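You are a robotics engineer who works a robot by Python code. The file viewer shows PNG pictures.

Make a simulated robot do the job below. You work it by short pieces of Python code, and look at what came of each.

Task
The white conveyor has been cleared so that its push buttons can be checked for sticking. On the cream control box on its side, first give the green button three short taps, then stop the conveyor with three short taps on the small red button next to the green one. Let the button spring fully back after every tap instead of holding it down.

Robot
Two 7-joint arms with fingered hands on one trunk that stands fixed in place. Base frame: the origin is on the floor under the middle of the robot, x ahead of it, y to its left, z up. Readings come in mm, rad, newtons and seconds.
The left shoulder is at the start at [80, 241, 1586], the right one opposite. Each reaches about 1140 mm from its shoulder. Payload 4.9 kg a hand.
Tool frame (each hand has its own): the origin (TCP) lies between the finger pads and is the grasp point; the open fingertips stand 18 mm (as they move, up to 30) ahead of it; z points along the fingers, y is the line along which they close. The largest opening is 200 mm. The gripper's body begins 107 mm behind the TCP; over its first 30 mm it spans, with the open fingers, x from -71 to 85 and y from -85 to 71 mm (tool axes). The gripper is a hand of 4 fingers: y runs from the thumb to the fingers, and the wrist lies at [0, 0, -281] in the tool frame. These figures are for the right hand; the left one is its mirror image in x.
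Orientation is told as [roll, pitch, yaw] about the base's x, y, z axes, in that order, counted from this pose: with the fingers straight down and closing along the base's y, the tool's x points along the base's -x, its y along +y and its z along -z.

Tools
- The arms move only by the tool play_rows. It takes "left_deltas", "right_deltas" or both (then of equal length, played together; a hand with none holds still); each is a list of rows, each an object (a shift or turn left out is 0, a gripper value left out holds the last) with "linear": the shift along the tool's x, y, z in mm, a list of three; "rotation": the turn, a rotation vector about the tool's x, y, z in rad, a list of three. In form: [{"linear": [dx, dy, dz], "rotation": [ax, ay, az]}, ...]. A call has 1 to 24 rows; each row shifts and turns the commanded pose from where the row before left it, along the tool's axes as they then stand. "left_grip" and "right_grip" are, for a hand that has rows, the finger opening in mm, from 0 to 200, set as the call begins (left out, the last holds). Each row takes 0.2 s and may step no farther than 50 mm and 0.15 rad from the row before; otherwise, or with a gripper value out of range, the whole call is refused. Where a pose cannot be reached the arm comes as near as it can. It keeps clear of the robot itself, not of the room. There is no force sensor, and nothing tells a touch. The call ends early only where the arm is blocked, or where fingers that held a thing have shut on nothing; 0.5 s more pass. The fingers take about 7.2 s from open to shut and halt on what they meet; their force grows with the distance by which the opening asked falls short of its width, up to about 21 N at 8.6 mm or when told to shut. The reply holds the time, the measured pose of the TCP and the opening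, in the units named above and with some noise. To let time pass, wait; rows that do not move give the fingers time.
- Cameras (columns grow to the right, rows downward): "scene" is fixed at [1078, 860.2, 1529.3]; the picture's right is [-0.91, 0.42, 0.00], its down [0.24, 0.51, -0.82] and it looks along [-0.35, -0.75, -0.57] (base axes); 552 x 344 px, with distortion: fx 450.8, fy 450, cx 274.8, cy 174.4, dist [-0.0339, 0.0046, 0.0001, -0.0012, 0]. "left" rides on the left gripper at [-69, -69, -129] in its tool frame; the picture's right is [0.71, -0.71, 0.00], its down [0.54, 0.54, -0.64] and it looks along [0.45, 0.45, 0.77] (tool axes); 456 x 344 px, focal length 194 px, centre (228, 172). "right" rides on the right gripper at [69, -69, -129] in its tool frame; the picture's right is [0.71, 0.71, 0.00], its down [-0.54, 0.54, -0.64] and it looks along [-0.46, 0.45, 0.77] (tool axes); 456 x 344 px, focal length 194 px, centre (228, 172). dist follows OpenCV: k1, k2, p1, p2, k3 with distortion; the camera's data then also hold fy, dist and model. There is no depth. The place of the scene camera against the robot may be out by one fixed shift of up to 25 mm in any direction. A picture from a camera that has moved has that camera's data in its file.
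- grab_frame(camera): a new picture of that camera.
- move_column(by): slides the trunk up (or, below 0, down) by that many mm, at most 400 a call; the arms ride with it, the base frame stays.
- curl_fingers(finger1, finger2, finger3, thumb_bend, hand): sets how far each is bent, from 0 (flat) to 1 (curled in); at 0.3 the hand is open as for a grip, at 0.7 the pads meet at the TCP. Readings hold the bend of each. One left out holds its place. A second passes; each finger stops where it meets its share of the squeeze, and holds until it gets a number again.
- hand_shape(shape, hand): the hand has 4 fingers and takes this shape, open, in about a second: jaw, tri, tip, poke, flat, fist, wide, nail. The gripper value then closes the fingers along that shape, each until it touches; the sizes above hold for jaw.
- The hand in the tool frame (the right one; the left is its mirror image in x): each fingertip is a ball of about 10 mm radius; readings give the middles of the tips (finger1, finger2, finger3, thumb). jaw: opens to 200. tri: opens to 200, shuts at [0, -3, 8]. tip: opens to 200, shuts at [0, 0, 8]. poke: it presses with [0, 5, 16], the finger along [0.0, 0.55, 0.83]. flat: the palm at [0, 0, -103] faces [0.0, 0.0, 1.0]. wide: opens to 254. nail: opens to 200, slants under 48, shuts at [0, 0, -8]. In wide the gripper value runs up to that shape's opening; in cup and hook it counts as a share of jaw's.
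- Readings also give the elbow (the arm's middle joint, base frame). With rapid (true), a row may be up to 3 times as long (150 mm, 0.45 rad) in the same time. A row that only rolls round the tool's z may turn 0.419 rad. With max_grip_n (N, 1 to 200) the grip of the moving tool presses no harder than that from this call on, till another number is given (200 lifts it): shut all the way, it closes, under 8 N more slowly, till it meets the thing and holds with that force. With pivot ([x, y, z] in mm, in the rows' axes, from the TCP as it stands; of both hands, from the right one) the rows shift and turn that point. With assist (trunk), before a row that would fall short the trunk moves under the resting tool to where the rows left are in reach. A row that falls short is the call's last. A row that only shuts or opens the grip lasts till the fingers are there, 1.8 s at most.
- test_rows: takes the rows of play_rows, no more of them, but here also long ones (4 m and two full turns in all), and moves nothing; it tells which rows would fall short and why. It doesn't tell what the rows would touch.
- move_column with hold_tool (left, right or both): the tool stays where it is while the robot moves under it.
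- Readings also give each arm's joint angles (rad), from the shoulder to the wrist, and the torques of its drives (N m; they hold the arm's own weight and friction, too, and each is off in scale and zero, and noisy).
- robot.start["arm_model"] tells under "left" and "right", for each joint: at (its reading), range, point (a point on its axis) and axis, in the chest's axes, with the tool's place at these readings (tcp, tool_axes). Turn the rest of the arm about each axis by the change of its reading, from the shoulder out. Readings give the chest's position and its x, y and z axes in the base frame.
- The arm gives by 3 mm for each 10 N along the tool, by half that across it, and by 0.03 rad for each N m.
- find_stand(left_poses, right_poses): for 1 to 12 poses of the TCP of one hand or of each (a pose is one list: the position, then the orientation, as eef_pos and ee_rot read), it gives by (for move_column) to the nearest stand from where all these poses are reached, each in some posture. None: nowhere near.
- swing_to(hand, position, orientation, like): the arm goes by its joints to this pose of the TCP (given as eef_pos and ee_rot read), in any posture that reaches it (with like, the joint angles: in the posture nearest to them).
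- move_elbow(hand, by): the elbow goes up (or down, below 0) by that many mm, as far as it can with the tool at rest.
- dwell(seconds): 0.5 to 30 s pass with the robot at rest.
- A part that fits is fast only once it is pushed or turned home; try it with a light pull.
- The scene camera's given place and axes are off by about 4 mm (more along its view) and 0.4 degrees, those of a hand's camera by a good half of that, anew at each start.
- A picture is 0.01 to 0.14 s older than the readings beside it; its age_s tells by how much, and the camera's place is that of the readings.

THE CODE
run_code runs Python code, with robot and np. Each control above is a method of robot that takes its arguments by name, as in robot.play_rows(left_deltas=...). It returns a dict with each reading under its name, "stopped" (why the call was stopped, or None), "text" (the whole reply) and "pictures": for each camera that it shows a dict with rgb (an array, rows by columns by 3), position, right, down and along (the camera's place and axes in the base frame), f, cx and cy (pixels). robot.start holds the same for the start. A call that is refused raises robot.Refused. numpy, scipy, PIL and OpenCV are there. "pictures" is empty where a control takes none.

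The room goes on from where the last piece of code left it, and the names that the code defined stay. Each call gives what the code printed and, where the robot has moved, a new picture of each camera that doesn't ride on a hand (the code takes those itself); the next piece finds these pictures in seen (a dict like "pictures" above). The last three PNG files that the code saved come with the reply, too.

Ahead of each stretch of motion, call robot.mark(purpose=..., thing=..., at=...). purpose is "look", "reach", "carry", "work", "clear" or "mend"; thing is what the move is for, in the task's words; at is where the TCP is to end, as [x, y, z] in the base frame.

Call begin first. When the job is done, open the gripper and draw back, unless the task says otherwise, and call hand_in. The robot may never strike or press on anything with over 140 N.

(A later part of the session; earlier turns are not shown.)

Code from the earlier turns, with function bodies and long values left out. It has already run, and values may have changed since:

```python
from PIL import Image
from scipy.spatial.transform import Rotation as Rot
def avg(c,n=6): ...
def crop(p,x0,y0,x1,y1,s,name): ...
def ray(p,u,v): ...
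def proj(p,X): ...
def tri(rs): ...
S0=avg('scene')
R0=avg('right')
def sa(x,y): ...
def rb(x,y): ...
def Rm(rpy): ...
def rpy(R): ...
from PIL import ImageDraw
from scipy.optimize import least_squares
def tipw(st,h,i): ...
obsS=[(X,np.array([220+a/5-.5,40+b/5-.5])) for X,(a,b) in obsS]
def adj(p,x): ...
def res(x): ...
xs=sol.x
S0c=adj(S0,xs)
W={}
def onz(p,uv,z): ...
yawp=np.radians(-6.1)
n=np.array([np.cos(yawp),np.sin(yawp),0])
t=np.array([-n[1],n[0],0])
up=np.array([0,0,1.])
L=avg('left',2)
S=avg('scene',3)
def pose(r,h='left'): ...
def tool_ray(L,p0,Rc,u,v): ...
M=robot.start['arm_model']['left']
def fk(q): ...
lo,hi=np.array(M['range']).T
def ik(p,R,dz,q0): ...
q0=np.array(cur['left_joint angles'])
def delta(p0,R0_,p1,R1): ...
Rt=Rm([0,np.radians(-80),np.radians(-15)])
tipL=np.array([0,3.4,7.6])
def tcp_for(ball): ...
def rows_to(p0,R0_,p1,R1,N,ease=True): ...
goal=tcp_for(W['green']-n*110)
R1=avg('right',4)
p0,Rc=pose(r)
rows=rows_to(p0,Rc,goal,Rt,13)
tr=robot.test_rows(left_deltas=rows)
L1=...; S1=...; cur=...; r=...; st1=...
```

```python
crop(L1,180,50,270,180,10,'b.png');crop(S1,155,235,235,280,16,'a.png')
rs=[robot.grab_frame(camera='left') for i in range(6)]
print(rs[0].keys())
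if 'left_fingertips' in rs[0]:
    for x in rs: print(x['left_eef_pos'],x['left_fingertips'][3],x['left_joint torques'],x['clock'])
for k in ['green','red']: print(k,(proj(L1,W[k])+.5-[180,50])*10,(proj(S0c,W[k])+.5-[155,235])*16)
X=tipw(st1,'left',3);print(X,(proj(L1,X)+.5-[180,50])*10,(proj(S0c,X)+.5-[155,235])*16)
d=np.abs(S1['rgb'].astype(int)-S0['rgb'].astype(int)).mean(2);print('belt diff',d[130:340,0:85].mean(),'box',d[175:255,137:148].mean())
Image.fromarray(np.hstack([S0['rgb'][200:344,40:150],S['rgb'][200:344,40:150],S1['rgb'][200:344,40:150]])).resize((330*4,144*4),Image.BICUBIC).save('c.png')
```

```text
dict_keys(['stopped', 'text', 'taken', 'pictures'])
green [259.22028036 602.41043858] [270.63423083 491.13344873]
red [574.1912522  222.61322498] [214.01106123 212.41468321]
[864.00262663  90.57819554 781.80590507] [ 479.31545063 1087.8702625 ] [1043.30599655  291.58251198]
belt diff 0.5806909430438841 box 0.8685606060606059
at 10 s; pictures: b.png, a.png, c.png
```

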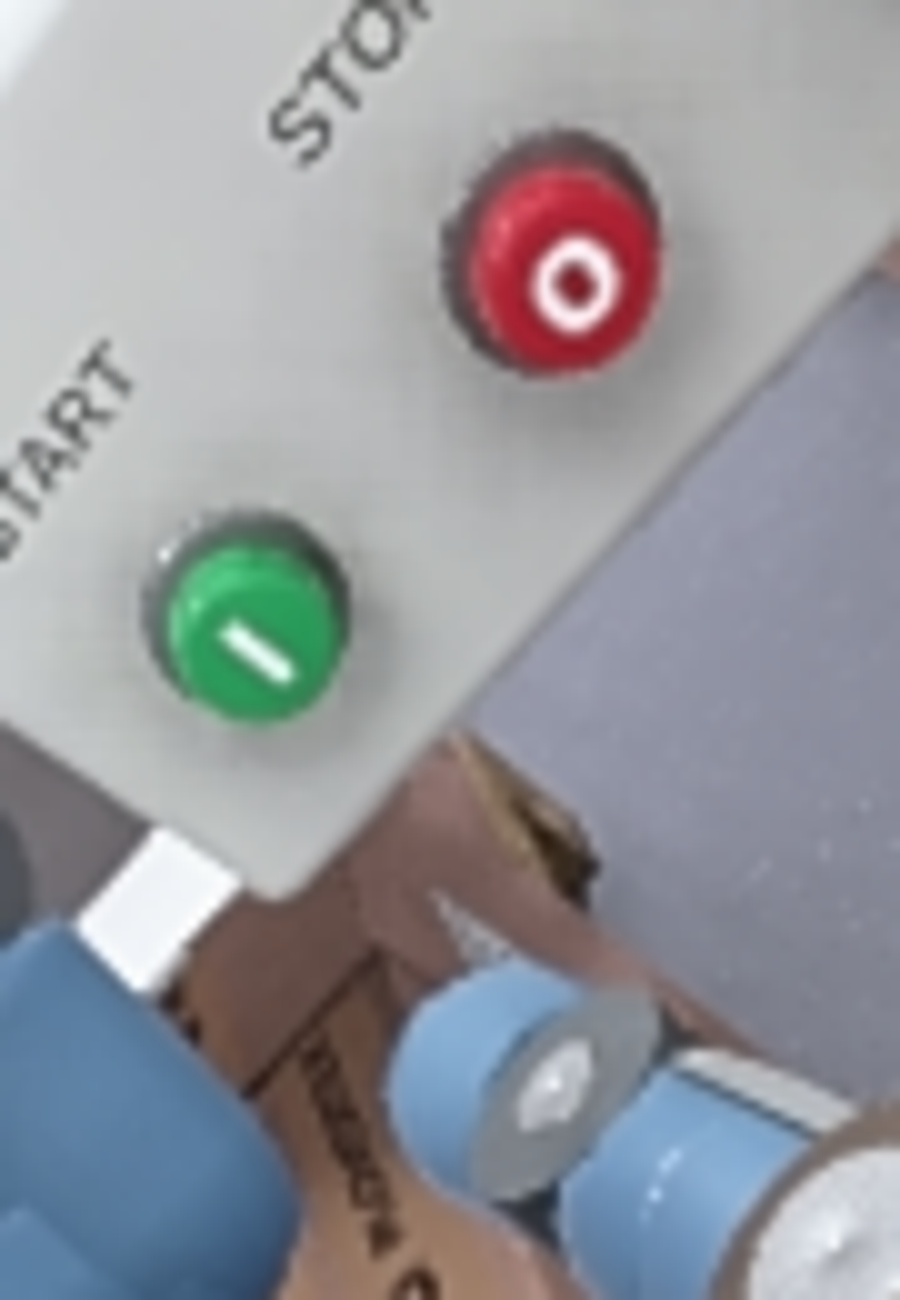

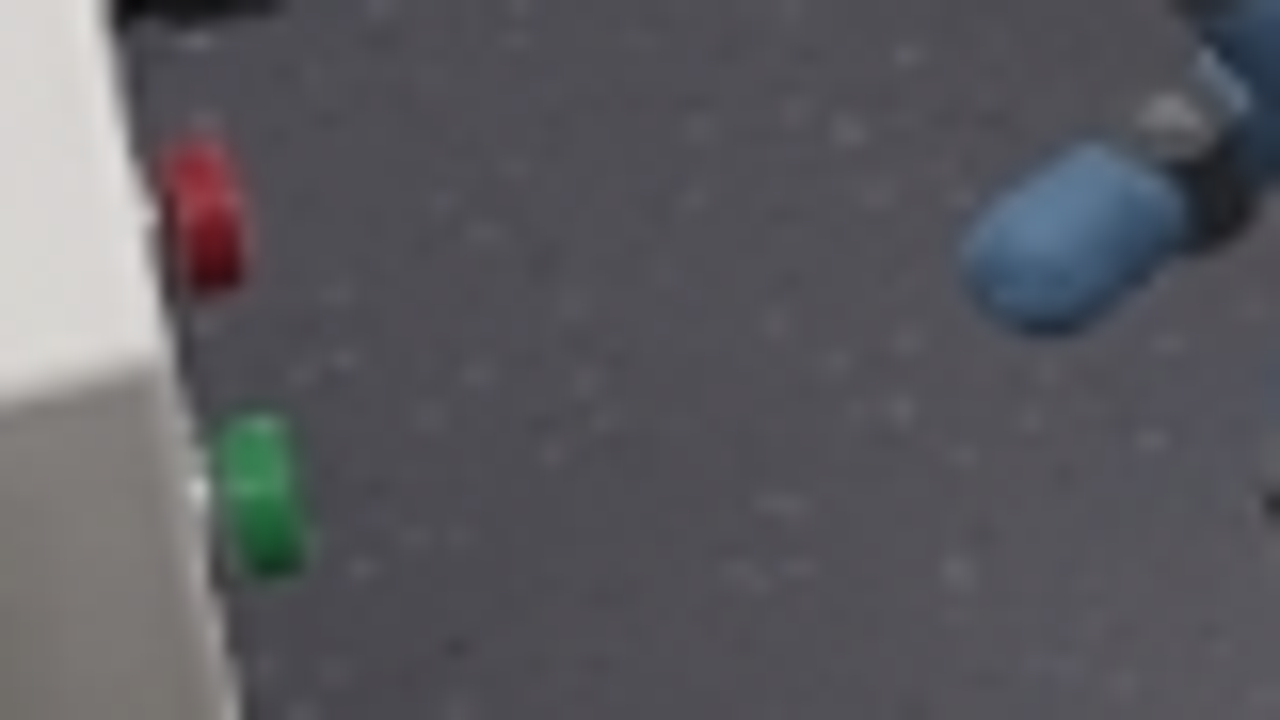

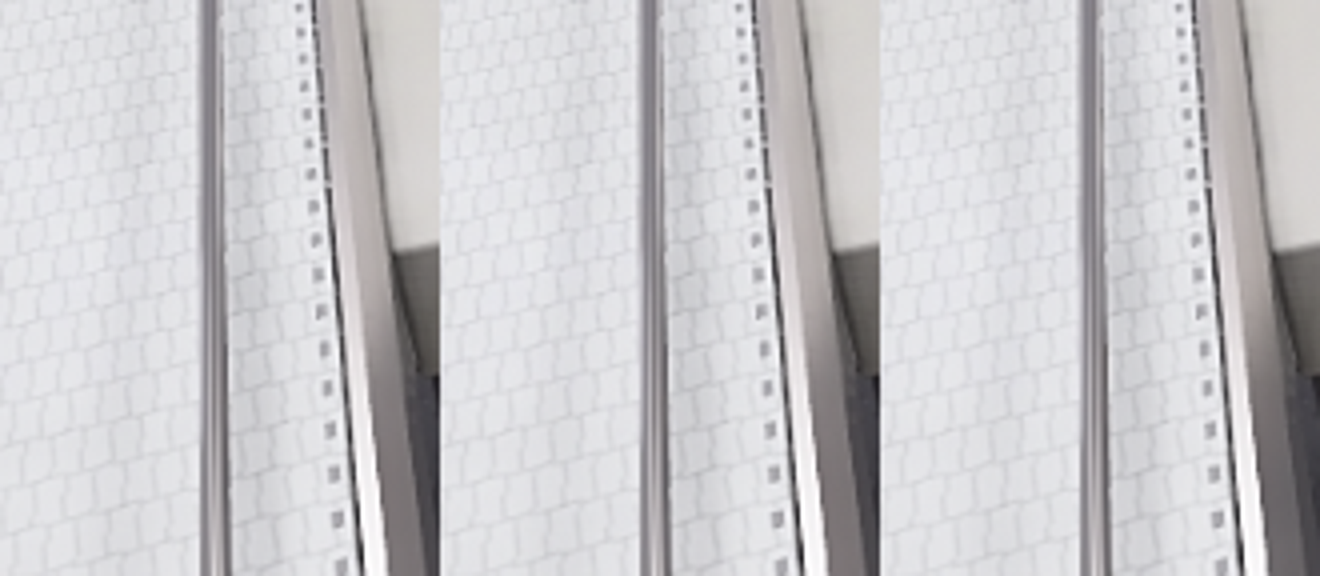

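```python
def px(x0,y0,s): return lambda x,y: np.array([x0+x/s-.5,y0+y/s-.5])
s16=px(155,235,16);l10=px(180,50,10);s6=px(130,170,6);l3=px(0,0,3)
def adjh(p,x):
    B=np.array([p['right'],p['down'],p['along']]).T
    return adj(p,np.concatenate([B@x[:3],B@x[3:6]]))
obsS2=obsS+[(tipw(st1,'left',3),s16(1037,263)),(tipw(st1,'left',3),s16(1037,263)),(tipw(st1,'right',2),s6(740,217)),(tipw(st1,'right',1),s6(1018,273))]
obsL=[(L1,tipw(st1,'left',3),l10(497,1082)),(L1,tipw(st1,'left',1),l3(596,657)),(L1,tipw(st1,'left',2),l3(783,660))]
ob={'green':[('S',S0,s16(286,492)),('L',L1,l10(257,652)),('R',R0,rb(958,690))],'red':[('S',S0,s16(226,213)),('L',L1,l10(576,286)),('R',R0,rb(828,618))],
'bot':[('S',S0,sa(450,1062)),('L',L1,l10(280,905)),('R',R0,rb(1012,648))],'top':[('S',S0,sa(400,818)),('L',L1,l3(447,299)),('R',R0,rb(985,930))]}
def bundle():
    ks=list(ob)
    def f(x):
        q=adj(S0,x[:6]);out=[(proj(q,X)-uv)/0.5 for X,uv in obsS2]
        out+=[(proj(adjh(p,x[6:12]),X)-uv)/1.5 for p,X,uv in obsL]
        for i,k in enumerate(ks):
            X=x[18+3*i:21+3*i]
            for c,p,uv in ob[k]:
                pp=q if c=='S' else adjh(p,x[6:12] if c=='L' else x[12:18]);out.append((proj(pp,X)-uv)/(0.4 if i<2 else 0.8))
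        out+=[x[:3]/15,x[3:6]/.005,x[6:9]/1.7,x[9:12]/.003,x[12:15]/1.7,x[15:18]/.003]
        return np.concatenate(out)
    s=least_squares(f,np.concatenate([xs,np.zeros(12),W['green'],W['red'],W['botfrontL'],W['topfrontL']]),x_scale='jac')
    print(s.x[:18].round(3));print(s.fun.round(1));sd=np.sqrt(np.diag(np.linalg.inv(s.jac.T@s.jac)))
    B={k:s.x[18+3*i:21+3*i] for i,k in enumerate(ks)}
    for i,k in enumerate(ks):print(k,B[k].round(1),sd[18+3*i:21+3*i].round(1),'n,t',round(B[k]@n,1),round(B[k]@t,1))
    return s.x,B
np.set_printoptions(suppress=True,linewidth=160)
xb,B=bundle()
```

```text
[ -4.423 -19.939  -3.404   0.001   0.005   0.     -1.994   0.036  -2.03    0.001  -0.      0.      1.595   0.429   0.182  -0.001   0.003  -0.001]
[ 1.2 -1.2 -1.5 -0.  -1.5  0.8 -0.6 -0.3 -0.3 -1.3  1.2 -2.1  0.2 -0.8  0.5  0.7  0.5  0.7  0.8 -0.2 -0.2  2.7  0.4  0.6 -1.1  0.6 -0.4  0.   0.   0.3  0.3
 -0.3  0.6  0.5  0.   0.7 -0.1 -0.5  0.7 -0.3  0.1 -0.   0.1  0.2 -0.5  0.3 -0.1 -0.5 -0.1  0.5 -0.7 -0.2 -0.3 -1.3 -0.2  0.1  1.1  0.1 -1.2  0.  -1.2  0.4
 -0.2  0.   0.9  0.3  0.1 -0.3  1.1 -0.3]
green [975.8  88.8 781.2] [1.1 0.8 0.9] n,t 960.8 192.0
red [969.6  29.3 780.5] [1.1 0.9 0.9] n,t 961.0 132.2
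bot [991.4 119.7 747.6] [1.7 1.3 1.4] n,t 973.1 224.3
top [992.8 119.5 844. ] [1.7 1.2 1.1] n,t 974.4 224.3
at 10 s; pictures: none, as the robot has not moved
```

```python
tipL=np.array([0.6,-1.0,7.6])
p0,Rc=pose(cur)
goal=tcp_for(B['green']-n*25)
robot.mark(purpose='reach',thing='green button',at=[float(a) for a in goal.round()])
def lin(v): return {'linear':[float(a) for a in Rt.T@v]}
dv=goal-p0
r=robot.play_rows(left_deltas=[lin(dv*a) for a in [.15,.28,.28,.2,.09]]);print(r['text'],goal);cur=st2=r
L2=avg('left',6);S2=avg('scene',6)
crop(L2,180,60,300,190,9,'b.png');crop(S2,155,235,215,280,20,'a.png')
X=tipw(st2,'left',3);print(X,X@n,X@t)
for k,X in [('g',B['green']),('r',B['red']),('tip',X)]: print(k,(proj(adjh(L2,xb[6:12]),X)+.5-[180,60])*9,(proj(adj(S0,xb[:6]),X)+.5-[155,235])*20)
```

```text
clock: 11.5
left_eef_pos: [944.0, 94.3, 783.5]
left_ee_rot: [0.023, -1.398, -0.277]
left_grip_width: 0.0
left_shape: poke
left_bend: [0.75, 0.75, 0.75, 0.81]
left_fingertips: [[-34.5, 0.2, -39.1], [-0.3, 34.0, -39.1], [34.5, -0.3, -38.9], [1.1, -1.0, 7.6]]
left_joint angles: [0.002, 0.332, -0.178, 1.363, 0.339, -0.3, 1.283]
left_joint torques: [1.3, 26.7, 0.8, 14.57, -0.01, 1.83, 0.03]
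left_elbow: [262.1, 235.8, 828.1]
right_eef_pos: [545.3, -216.2, 636.8]
right_ee_rot: [0.0, 0.001, 0.0]
right_grip_width: 200.2
right_shape: jaw
right_bend: [0.3, 0.3, 0.3, 0.3]
right_fingertips: [[108.8, -0.2, 8.0], [-0.2, 108.6, 8.2], [-109.1, 0.0, 7.8], [-0.2, -109.7, 8.2]]
right_joint angles: [0.035, 0.061, -0.091, 1.925, 0.005, -1.984, -1.511]
right_joint torques: [-0.33, 19.72, 0.75, 12.05, 0.02, -0.24, 0.39]
right_elbow: [145.8, -238.8, 791.6]
left joints allow a turn about the tool's z of: [6.283, -4.014]
trunk travel left (down, up): [-254.0, 586.0]
chest position: [4.5, -0.4, 1235.0]
chest axes: [[1.0, 0.0, -0.0037], [0.0, 1.0, 0.0002], [0.0037, -0.0002, 1.0]] [944.02602143  94.34558988 783.09449243]
[950.81378825  91.50513415 781.10604626] 935.706519362607 192.02437118975146
g [398.91720657 748.94530347] [357.68218017 617.49613731]
r [818.74545947 316.9622961 ] [282.84064245 272.02941828]
tip [453.86087583 884.13530794] [579.51637886 567.69207136]
at 11 s; pictures: scene, b.png, a.png
```

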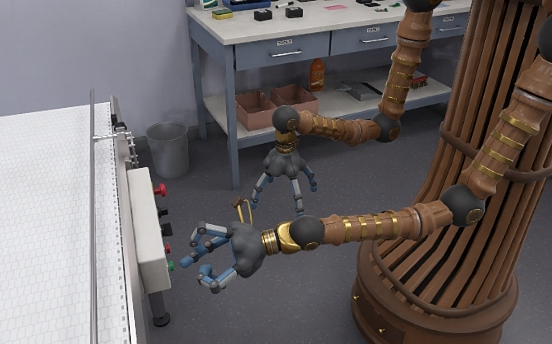

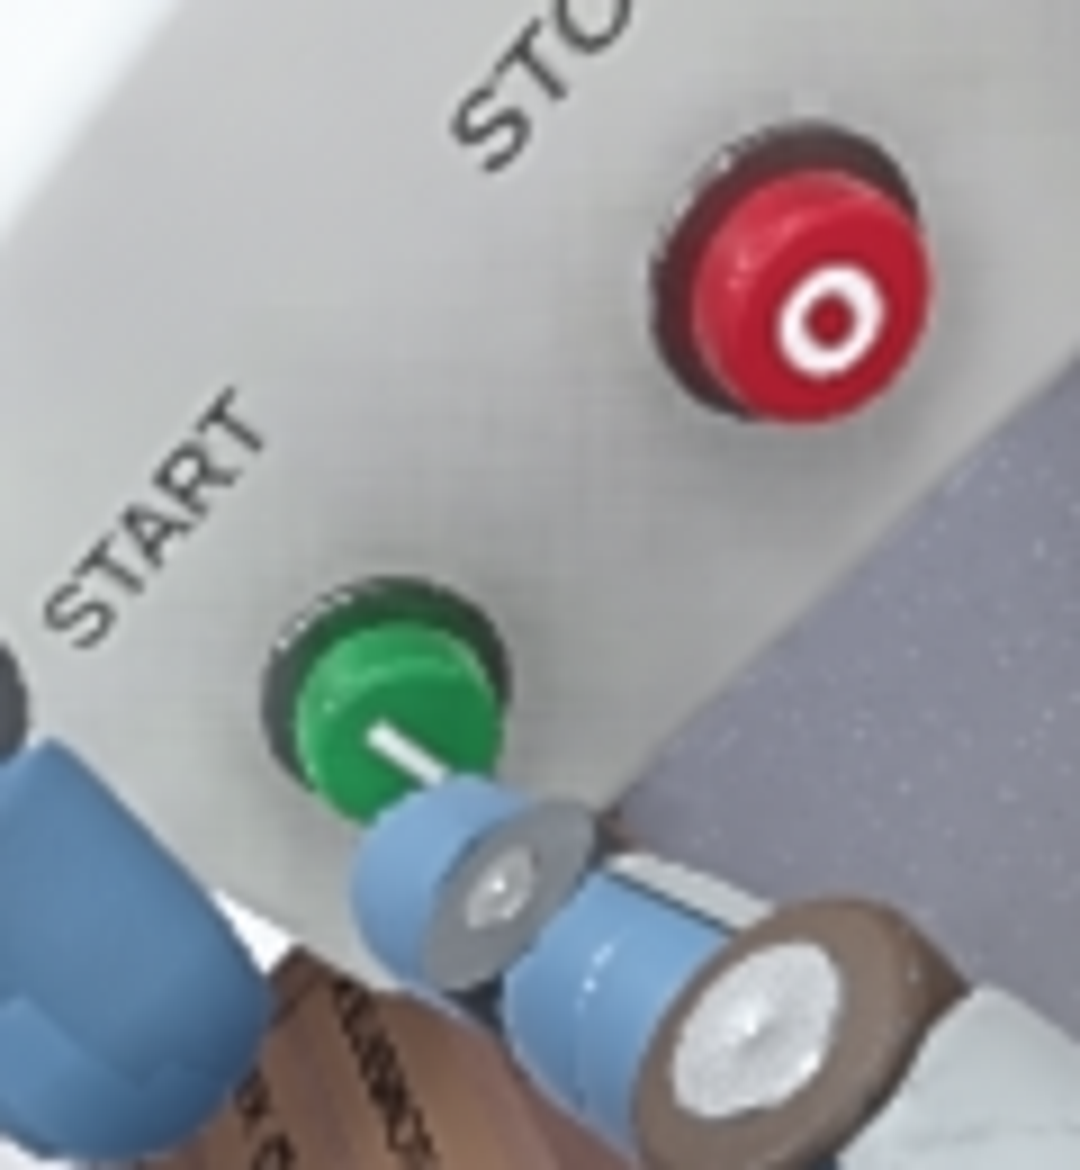

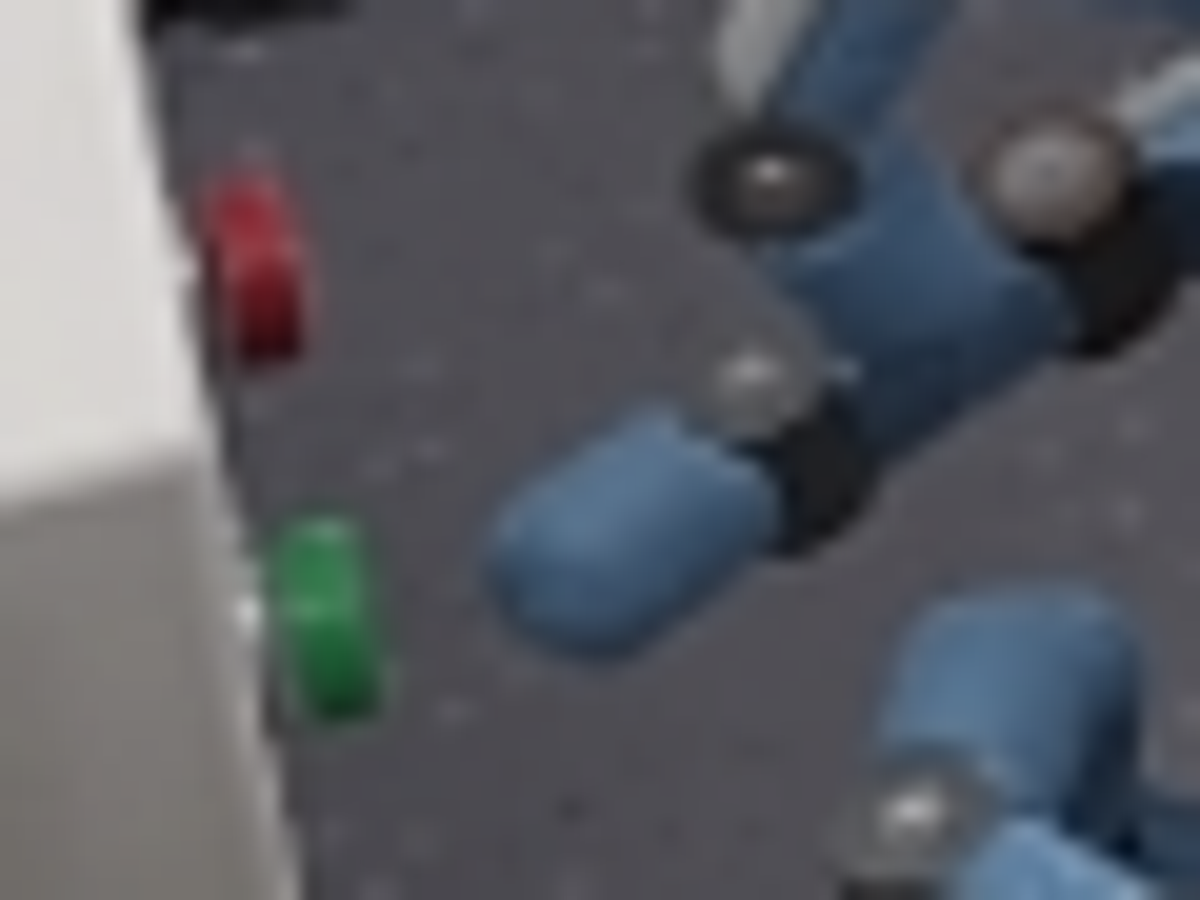

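```python
robot.mark(purpose='work',thing='green button',at=[float(a) for a in (goal+n*7).round()])
Z=lin(np.zeros(3))
r=robot.play_rows(left_deltas=[lin(n*7),lin(n*20),Z,lin(-n*20)]);print(r['text']);cur=st3=r
L3=avg('left',4);S3=avg('scene',1);S3b=avg('scene',1)
X=tipw(r,'left',3);print(X,X@n,X@t)
def beltdiff(a,b):
    d=np.abs(a['rgb'].astype(int)-b['rgb'].astype(int)).mean(2);return round(d[130:340,0:85].mean(),2),round(d[175:255,137:148].mean(),2)
print(beltdiff(S2,S1),beltdiff(S3,S2),beltdiff(S3b,S3))
crop(L3,180,60,300,190,9,'b.png');crop(S3,155,235,215,280,20,'a.png')
Image.fromarray(np.hstack([x['rgb'][200:344,40:150] for x in (S2,S3,S3b)])).resize((330*4,144*4),Image.BICUBIC).save('c.png')
```

```text
clock: 12.4
left_eef_pos: [962.3, 91.4, 782.4]
left_ee_rot: [0.027, -1.399, -0.285]
left_grip_width: 0.0
left_shape: poke
left_bend: [0.75, 0.75, 0.75, 0.82]
left_fingertips: [[-34.5, 0.2, -39.1], [-0.3, 34.0, -39.1], [34.5, -0.3, -38.9], [0.0, 1.9, 6.4]]
left_joint angles: [-0.002, 0.377, -0.183, 1.295, 0.353, -0.276, 1.278]
left_joint torques: [1.64, 28.78, 0.56, 14.68, 0.06, 1.82, 0.08]
left_elbow: [278.8, 231.3, 834.0]
right_eef_pos: [545.4, -216.0, 636.8]
right_ee_rot: [0.0, 0.001, 0.0]
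right_grip_width: 200.2
right_shape: jaw
right_bend: [0.3, 0.3, 0.3, 0.3]
right_fingertips: [[108.8, -0.2, 8.0], [-0.2, 108.6, 8.2], [-109.1, 0.0, 7.8], [-0.2, -109.7, 8.2]]
right_joint angles: [0.035, 0.061, -0.091, 1.923, 0.005, -1.983, -1.511]
right_joint torques: [-0.36, 20.41, 0.8, 11.92, -0.03, -0.22, 0.38]
right_elbow: [149.6, -237.4, 794.8]
left joints allow a turn about the tool's z of: [6.283, -4.014]
trunk travel left (down, up): [-254.0, 586.0]
chest position: [4.2, -0.4, 1235.0]
chest axes: [[1.0, 0.0002, -0.0035], [-0.0002, 1.0, 0.0002], [0.0035, -0.0002, 1.0]]
stopped in row 3 (left hand): the arm was blocked; the commanded pose is now the measured one
[968.8832992   91.63043838 781.31507152] 953.6604043912764 194.06910573822006
(np.float64(0.36), np.float64(0.45)) (np.float64(0.63), np.float64(0.63)) (np.float64(0.8), np.float64(0.8))
at 12 s; pictures: scene, b.png, a.png, c.png
```

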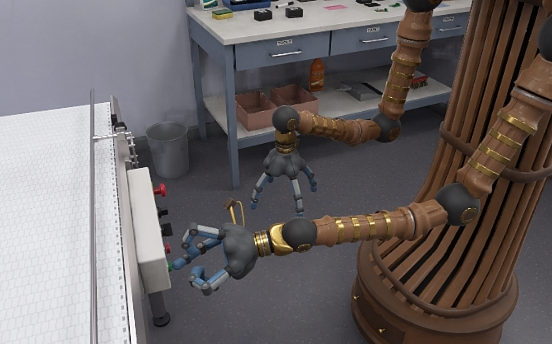

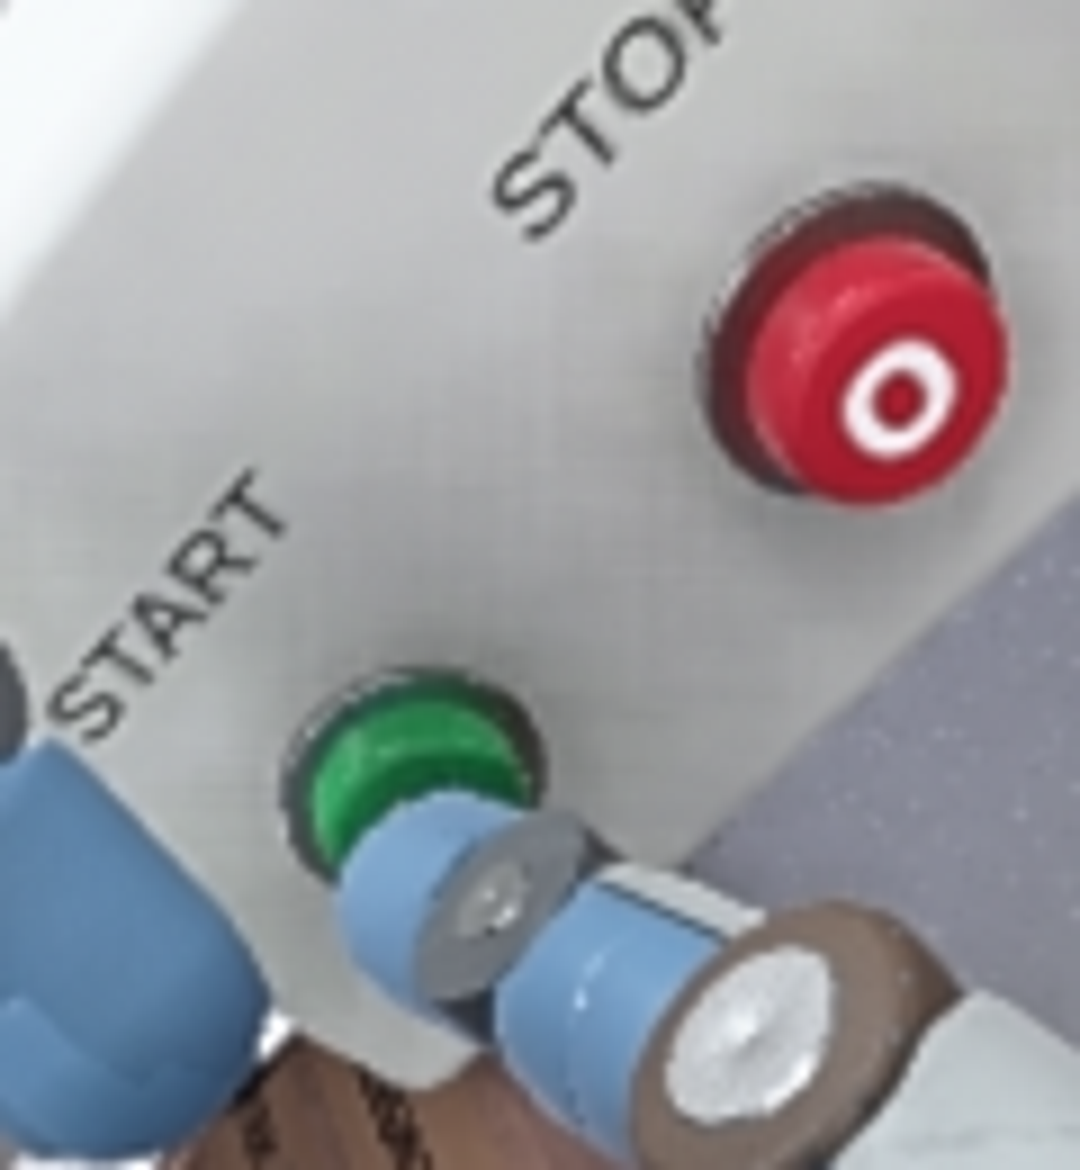

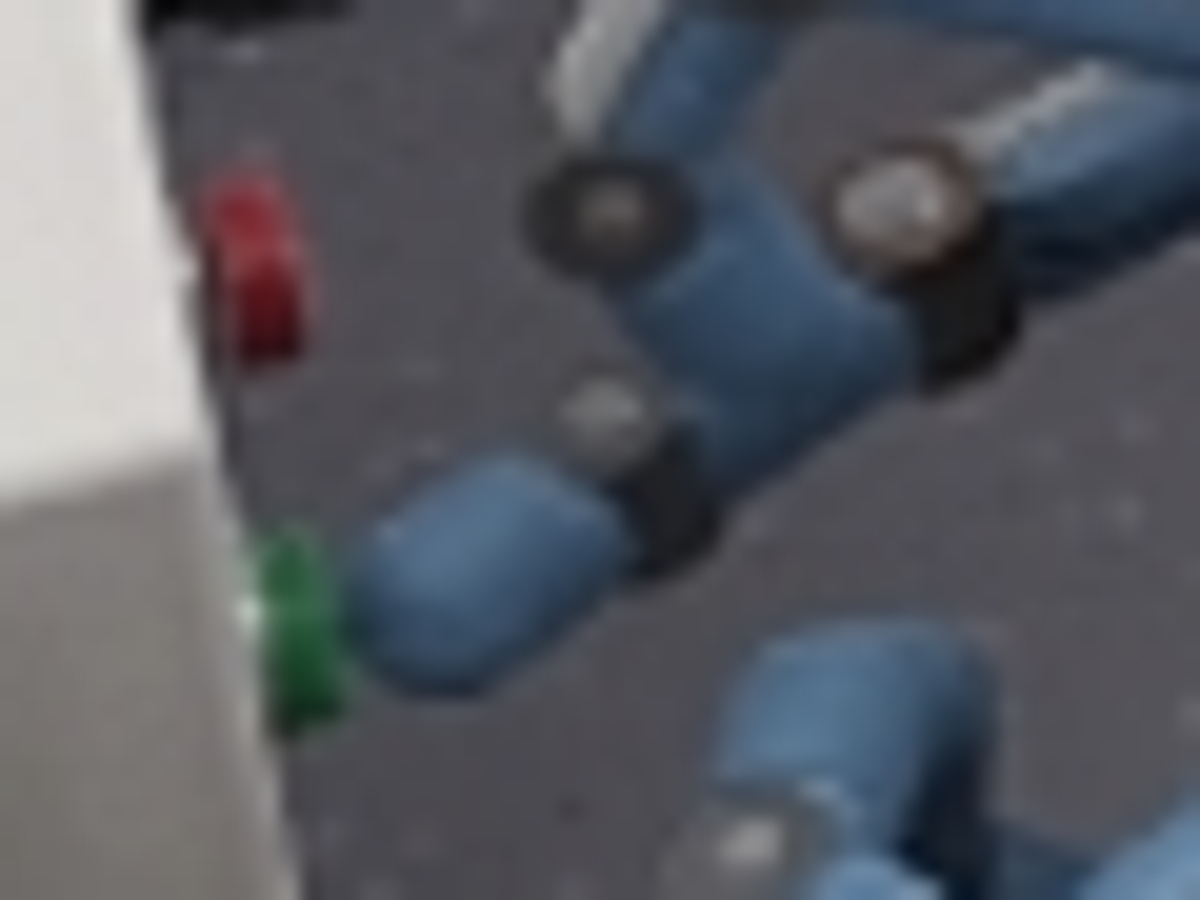

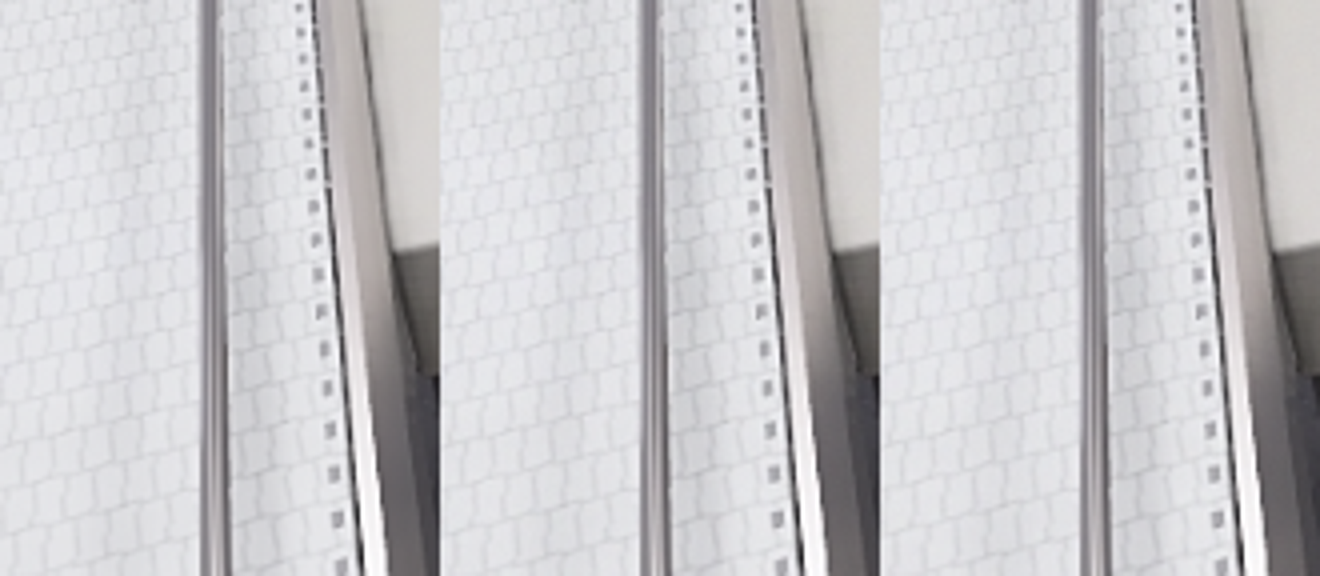

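```python
r=robot.play_rows(left_deltas=[lin(-n*13)]);print(r['text']);cur=st4=r
L4=avg('left',4);S4=avg('scene',4)
X=tipw(r,'left',3);print(X,X@n,X@t)
print(beltdiff(S4,S2))
for s_ in (st2,st3,st4): print(np.array(s_['left_eef_pos'])@n,np.array(s_['left_eef_pos'])@t)
crop(L4,180,60,300,190,9,'b.png')
Image.fromarray(np.vstack([x['rgb'][256:276,160:200] for x in (S2,S3,S4)])).resize((40*20,60*20),Image.BICUBIC).save('a.png')
for x in (S0,S1,S2,S3,S3b,S4):
    a=x['rgb'][256:276,162:180].astype(float);g=np.clip(a[...,1]-(a[...,0]+a[...,2])/2-10,0,None);yy,xx=np.mgrid[:20,:18];print((g*xx).sum()/g.sum(),(g*yy).sum()/g.sum(),g.sum())
```

```text
clock: 13.5
left_eef_pos: [949.2, 93.2, 783.5]
left_ee_rot: [0.022, -1.399, -0.28]
left_grip_width: 0.0
left_shape: poke
left_bend: [0.75, 0.75, 0.75, 0.82]
left_fingertips: [[-34.5, 0.2, -39.1], [-0.3, 34.0, -39.1], [34.5, -0.3, -38.9], [0.4, -0.4, 8.0]]
left_joint angles: [-0.005, 0.344, -0.173, 1.346, 0.34, -0.295, 1.281]
left_joint torques: [1.8, 27.56, 0.72, 14.47, 0.17, 1.91, -0.01]
left_elbow: [267.6, 233.0, 827.2]
right_eef_pos: [545.3, -216.1, 636.8]
right_ee_rot: [0.0, 0.001, 0.0]
right_grip_width: 200.2
right_shape: jaw
right_bend: [0.3, 0.3, 0.3, 0.3]
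right_fingertips: [[108.8, -0.2, 8.0], [-0.2, 108.6, 8.2], [-109.1, 0.0, 7.8], [-0.2, -109.7, 8.2]]
right_joint angles: [0.035, 0.061, -0.091, 1.925, 0.005, -1.984, -1.511]
right_joint torques: [-0.47, 19.59, 0.68, 12.35, -0.07, -0.19, 0.39]
right_elbow: [148.2, -239.7, 791.9]
left joints allow a turn about the tool's z of: [6.283, -4.014]
trunk travel left (down, up): [-254.0, 586.0]
chest position: [4.5, -0.4, 1235.0]
chest axes: [[1.0, -0.0001, -0.0037], [0.0001, 1.0, 0.0002], [0.0037, -0.0002, 1.0]]
[956.65416421  90.8235317  781.73709492] 941.5862566373146 191.9672501368927
(np.float64(0.39), np.float64(0.42))
928.6343173347384 194.07935147316533
947.138867519251 193.14040394063213
933.921765122701 193.53815290556722
8.855243722304284 9.068685376661742 1354.0
8.820959010054137 9.134184068058778 1293.0
8.823603527929441 9.128937421251575 1190.5
7.566889632107023 9.762541806020067 598.0
7.540348101265823 9.807753164556962 632.0
8.827768014059753 9.099297012302285 1138.0
at 13 s; pictures: scene, b.png, a.png
```

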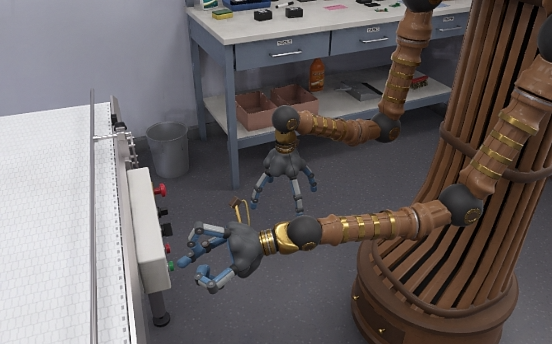

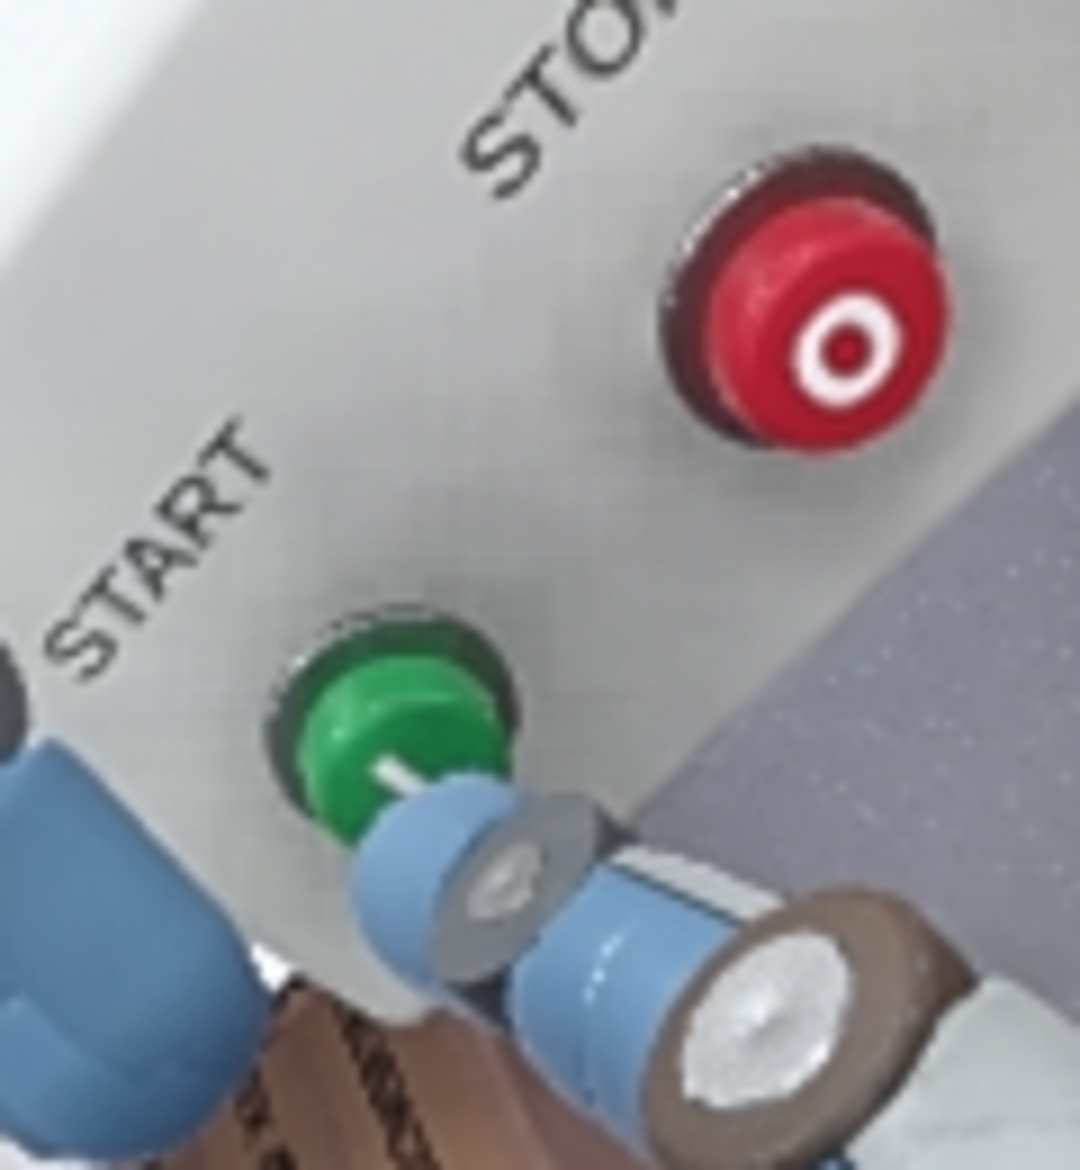

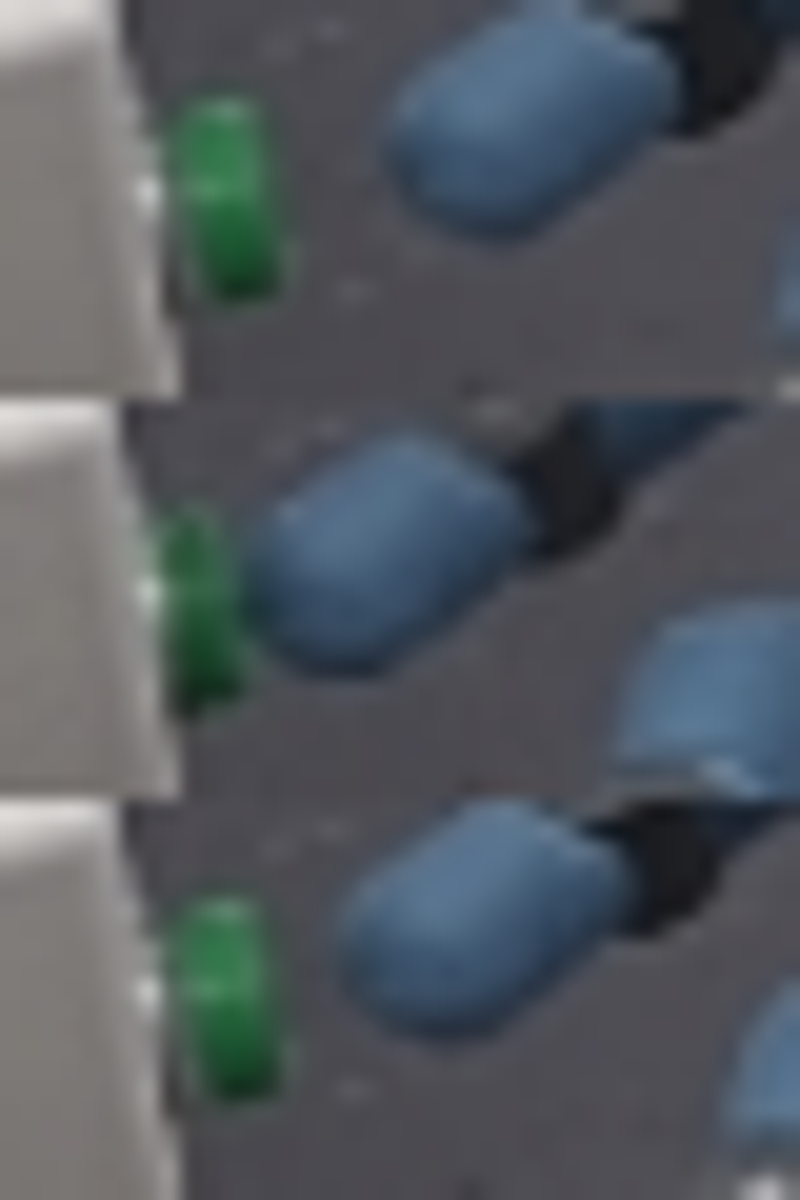

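```python
l9=px(180,60,9);s20=px(155,235,20)
ob['red']+=[('L',L2,l9(830,320)),('L',L3,l9(900,397)),('L',L4,l9(846,350))]
ob['green']+=[('L',L2,l9(411,758))]
obsL+=[(L2,tipw(st2,'left',3),l9(462,883)),(L3,tipw(st3,'left',3),l9(447,900)),(L4,tipw(st4,'left',3),l9(464,880))]
obsS2+=[(tipw(st2,'left',3),s20(580,570)),(tipw(st3,'left',3),s20(434,607))]
xb,B=bundle()
def circ(c,r): return [c+r*(np.cos(a)*t+np.sin(a)*up) for a in np.linspace(0,2*np.pi,40)]
ims=[]
for Lx,dep in [(L4,[0]),(L3,[0,3,6])]:
    s=18;x0,y0=205,122
    im=Image.fromarray(Lx['rgb'][y0:y0+45,x0:x0+42]).resize((42*s,45*s),Image.BICUBIC);d=ImageDraw.Draw(im)
    for dd,col in zip(dep,['red','yellow','magenta']):
        for X in circ(B['green']+n*dd,11):
            u,v=(proj(adjh(Lx,xb[6:12]),X)+.5-[x0,y0])*s;d.ellipse([u-2,v-2,u+2,v+2],fill=col)
    for X in circ(B['green']+n*12,14.5):
        u,v=(proj(adjh(Lx,xb[6:12]),X)+.5-[x0,y0])*s;d.ellipse([u-2,v-2,u+2,v+2],fill='blue')
    ims.append(np.array(im))
Image.fromarray(np.hstack(ims)).save('a.png')
```

```text
[ -4.005 -19.74   -3.639   0.001   0.006   0.     -2.654  -0.748  -1.546  -0.002   0.001  -0.001   1.813   0.389   0.269  -0.001   0.004  -0.001]
[ 1.2 -1.3 -1.5 -0.1 -1.5  0.8 -0.5 -0.3 -0.3 -1.3  1.3 -2.2  0.3 -0.8  0.4  0.5  0.4  0.5  0.7 -0.2 -0.2  2.7 -0.1 -0.5 -1.1  0.5  0.8  0.8 -0.7  0.9  0.1
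  0.4 -0.2  0.2 -0.2 -0.1 -0.8  0.3  0.6  0.4  1.6  0.3  0.6  0.2 -1.2 -0.7  0.4  1.1  0.2  0.4  0.9 -0.1 -2.4  1.6  1.9 -1.7  0.1 -0.6  0.1 -0.   0.1  0.2
 -0.6  0.5 -0.  -0.5 -0.1  0.5 -0.8 -0.1 -0.3 -1.3 -0.2  0.2  1.2  0.1 -1.6 -0.4 -0.9 -0.7  0.2 -0.2  1.1  0.2  0.2 -0.3  1.2 -0.4]
green [975.2  89.  780.6] [0.9 0.6 0.7] n,t 960.3 192.1
red [969.5  30.2 780.3] [0.9 0.6 0.7] n,t 960.8 133.0
bot [991.4 120.1 747.6] [1.6 1.2 1.4] n,t 973.0 224.8
top [992.7 119.9 843.9] [1.6 1.1 1. ] n,t 974.4 224.7
at 13 s; pictures: a.png
```

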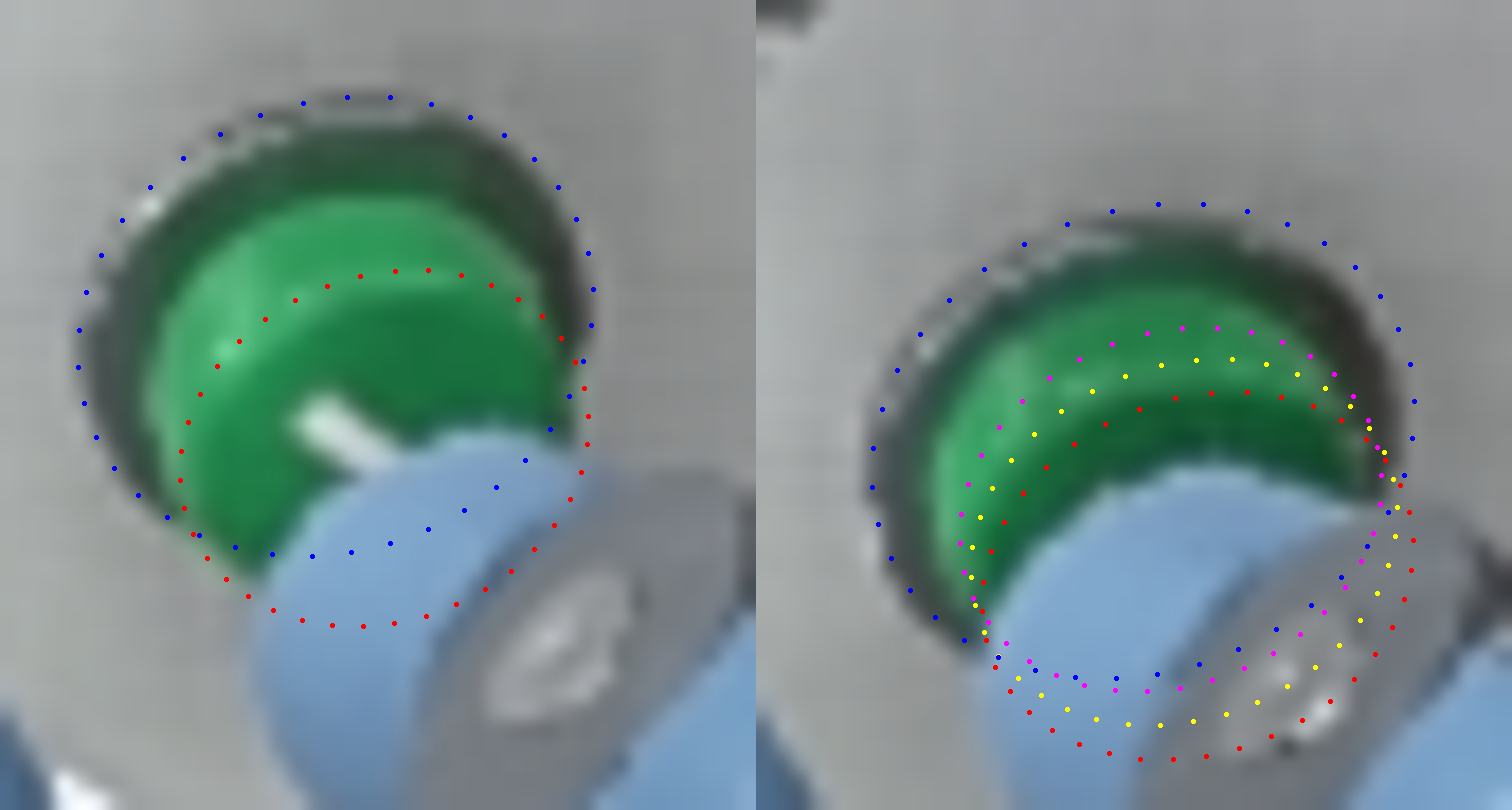

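```python
def tap(cur,deep,back=934.0):
    n0=np.array(cur['left_eef_pos'])@n
    r=robot.play_rows(left_deltas=[lin(n*(deep-6.3-n0)),lin(n*6.3),Z,lin(n*(back-deep))])
    stp=r['stopped']
    if stp:
        a=np.array(r['left_eef_pos'])@n;r0=r
        r=robot.play_rows(left_deltas=[lin(n*(back-a))]);print('STOP',stp,r0['clock'],a)
    X=tipw(r,'left',3);print(r['clock'],round(np.array(r['left_eef_pos'])@n,1),'tip',round(X@n,1),round(X@t,1),round(X[2],1),r['left_fingertips'][3])
    return r,stp
robot.mark(purpose='work',thing='green button',at=[float(a) for a in np.round(cur['left_eef_pos'])])
ng=1
for i in range(2):
    cur,stp=tap(cur,950.3);ng+=1
    if stp:break
print('green taps',ng)
L5=avg('left',4);S5=avg('scene',4);st5=cur
print(beltdiff(S5,S2))
crop(L5,180,60,300,190,9,'b.png')
def gcen(x):
    a=x['rgb'][256:276,162:180].astype(float);g=np.clip(a[...,1]-(a[...,0]+a[...,2])/2-10,0,None);yy,xx=np.mgrid[:20,:18];return np.round([(g*xx).sum()/g.sum(),(g*yy).sum()/g.sum()],2)
print(gcen(S0),gcen(S5))
```

```text
14.7 933.4 tip 941.7 192.5 781.0 [0.6, 0.1, 8.6]
15.9 936.1 tip 944.0 193.1 781.0 [0.1, 0.6, 8.0]
green taps 3
(np.float64(0.39), np.float64(0.43))
[8.86 9.07] [8.84 9.1 ]
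at 16 s; pictures: scene, b.png
```

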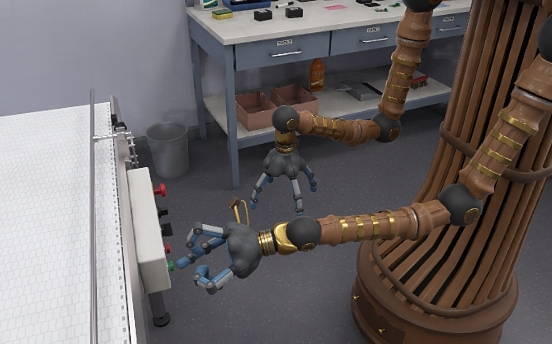

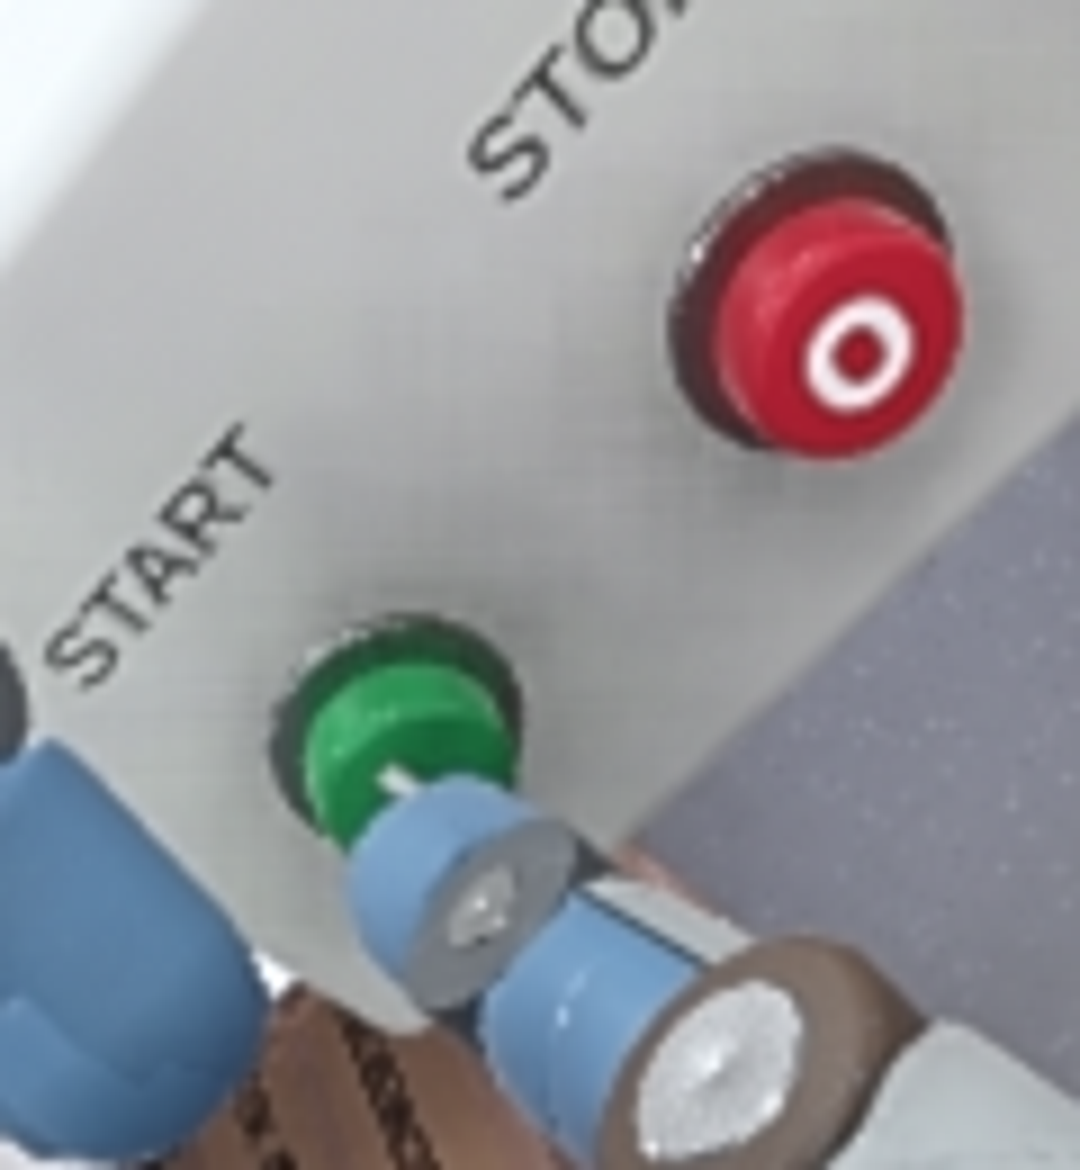

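```python
p0,_=pose(cur)
dt=-59.8
robot.mark(purpose='reach',thing='small red button',at=[float(a) for a in np.round(p0+t*dt-n*1.5)])
r=robot.play_rows(left_deltas=[lin(t*dt*a+n*b) for a,b in [(.13,-5),(.33,-2),(.35,2),(.19,4)]]);print(r['text']);cur=st6=r
L6=avg('left',4);S6=avg('scene',4)
X=tipw(r,'left',3);print('tip',X,X@n,X@t,'tcp n',np.array(r['left_eef_pos'])@n)
crop(L6,160,90,280,220,9,'b.png');crop(S6,150,220,210,275,18,'a.png')
for k,X in [('r',B['red']),('tip',X)]: print(k,(proj(adjh(L6,xb[6:12]),X)+.5-[160,90])*9,(proj(adj(S0,xb[:6]),X)+.5-[150,220])*18)
```

```text
clock: 17.6
left_eef_pos: [941.2, 34.3, 783.5]
left_ee_rot: [0.021, -1.398, -0.278]
left_grip_width: 0.0
left_shape: poke
left_bend: [0.75, 0.75, 0.75, 0.79]
left_fingertips: [[-34.5, 0.2, -39.1], [-0.3, 34.0, -39.1], [34.5, -0.3, -38.9], [0.1, 0.6, 8.0]]
left_joint angles: [-0.229, 0.349, 0.002, 1.332, 0.106, -0.281, 1.459]
left_joint torques: [2.1, 28.17, -0.58, 14.59, 0.04, 1.95, 0.04]
left_elbow: [265.7, 200.4, 831.5]
right_eef_pos: [545.4, -216.4, 636.7]
right_ee_rot: [0.0, 0.001, 0.0]
right_grip_width: 200.2
right_shape: jaw
right_bend: [0.3, 0.3, 0.3, 0.3]
right_fingertips: [[108.8, -0.2, 8.0], [-0.2, 108.6, 8.2], [-109.1, 0.0, 7.8], [-0.2, -109.7, 8.2]]
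right_joint angles: [0.035, 0.061, -0.091, 1.923, 0.005, -1.983, -1.511]
right_joint torques: [-0.33, 19.94, 0.75, 12.05, 0.0, -0.17, 0.38]
right_elbow: [148.2, -239.7, 791.9]
left joints allow a turn about the tool's z of: [6.283, -4.014]
trunk travel left (down, up): [-254.0, 586.0]
chest position: [4.5, -0.7, 1235.0]
chest axes: [[1.0, 0.0, -0.0037], [0.0, 1.0, 0.0004], [0.0037, -0.0004, 1.0]]
tip [948.95887188  32.88420736 782.02845715] 940.091403974773 133.53824839350955 tcp n 932.2260153713395
r [587.29674343 505.77963433] [347.12491211 517.4801548 ]
tip [616.73269142 615.71164026] [504.03460083 476.39648996]
at 18 s; pictures: scene, b.png, a.png
```

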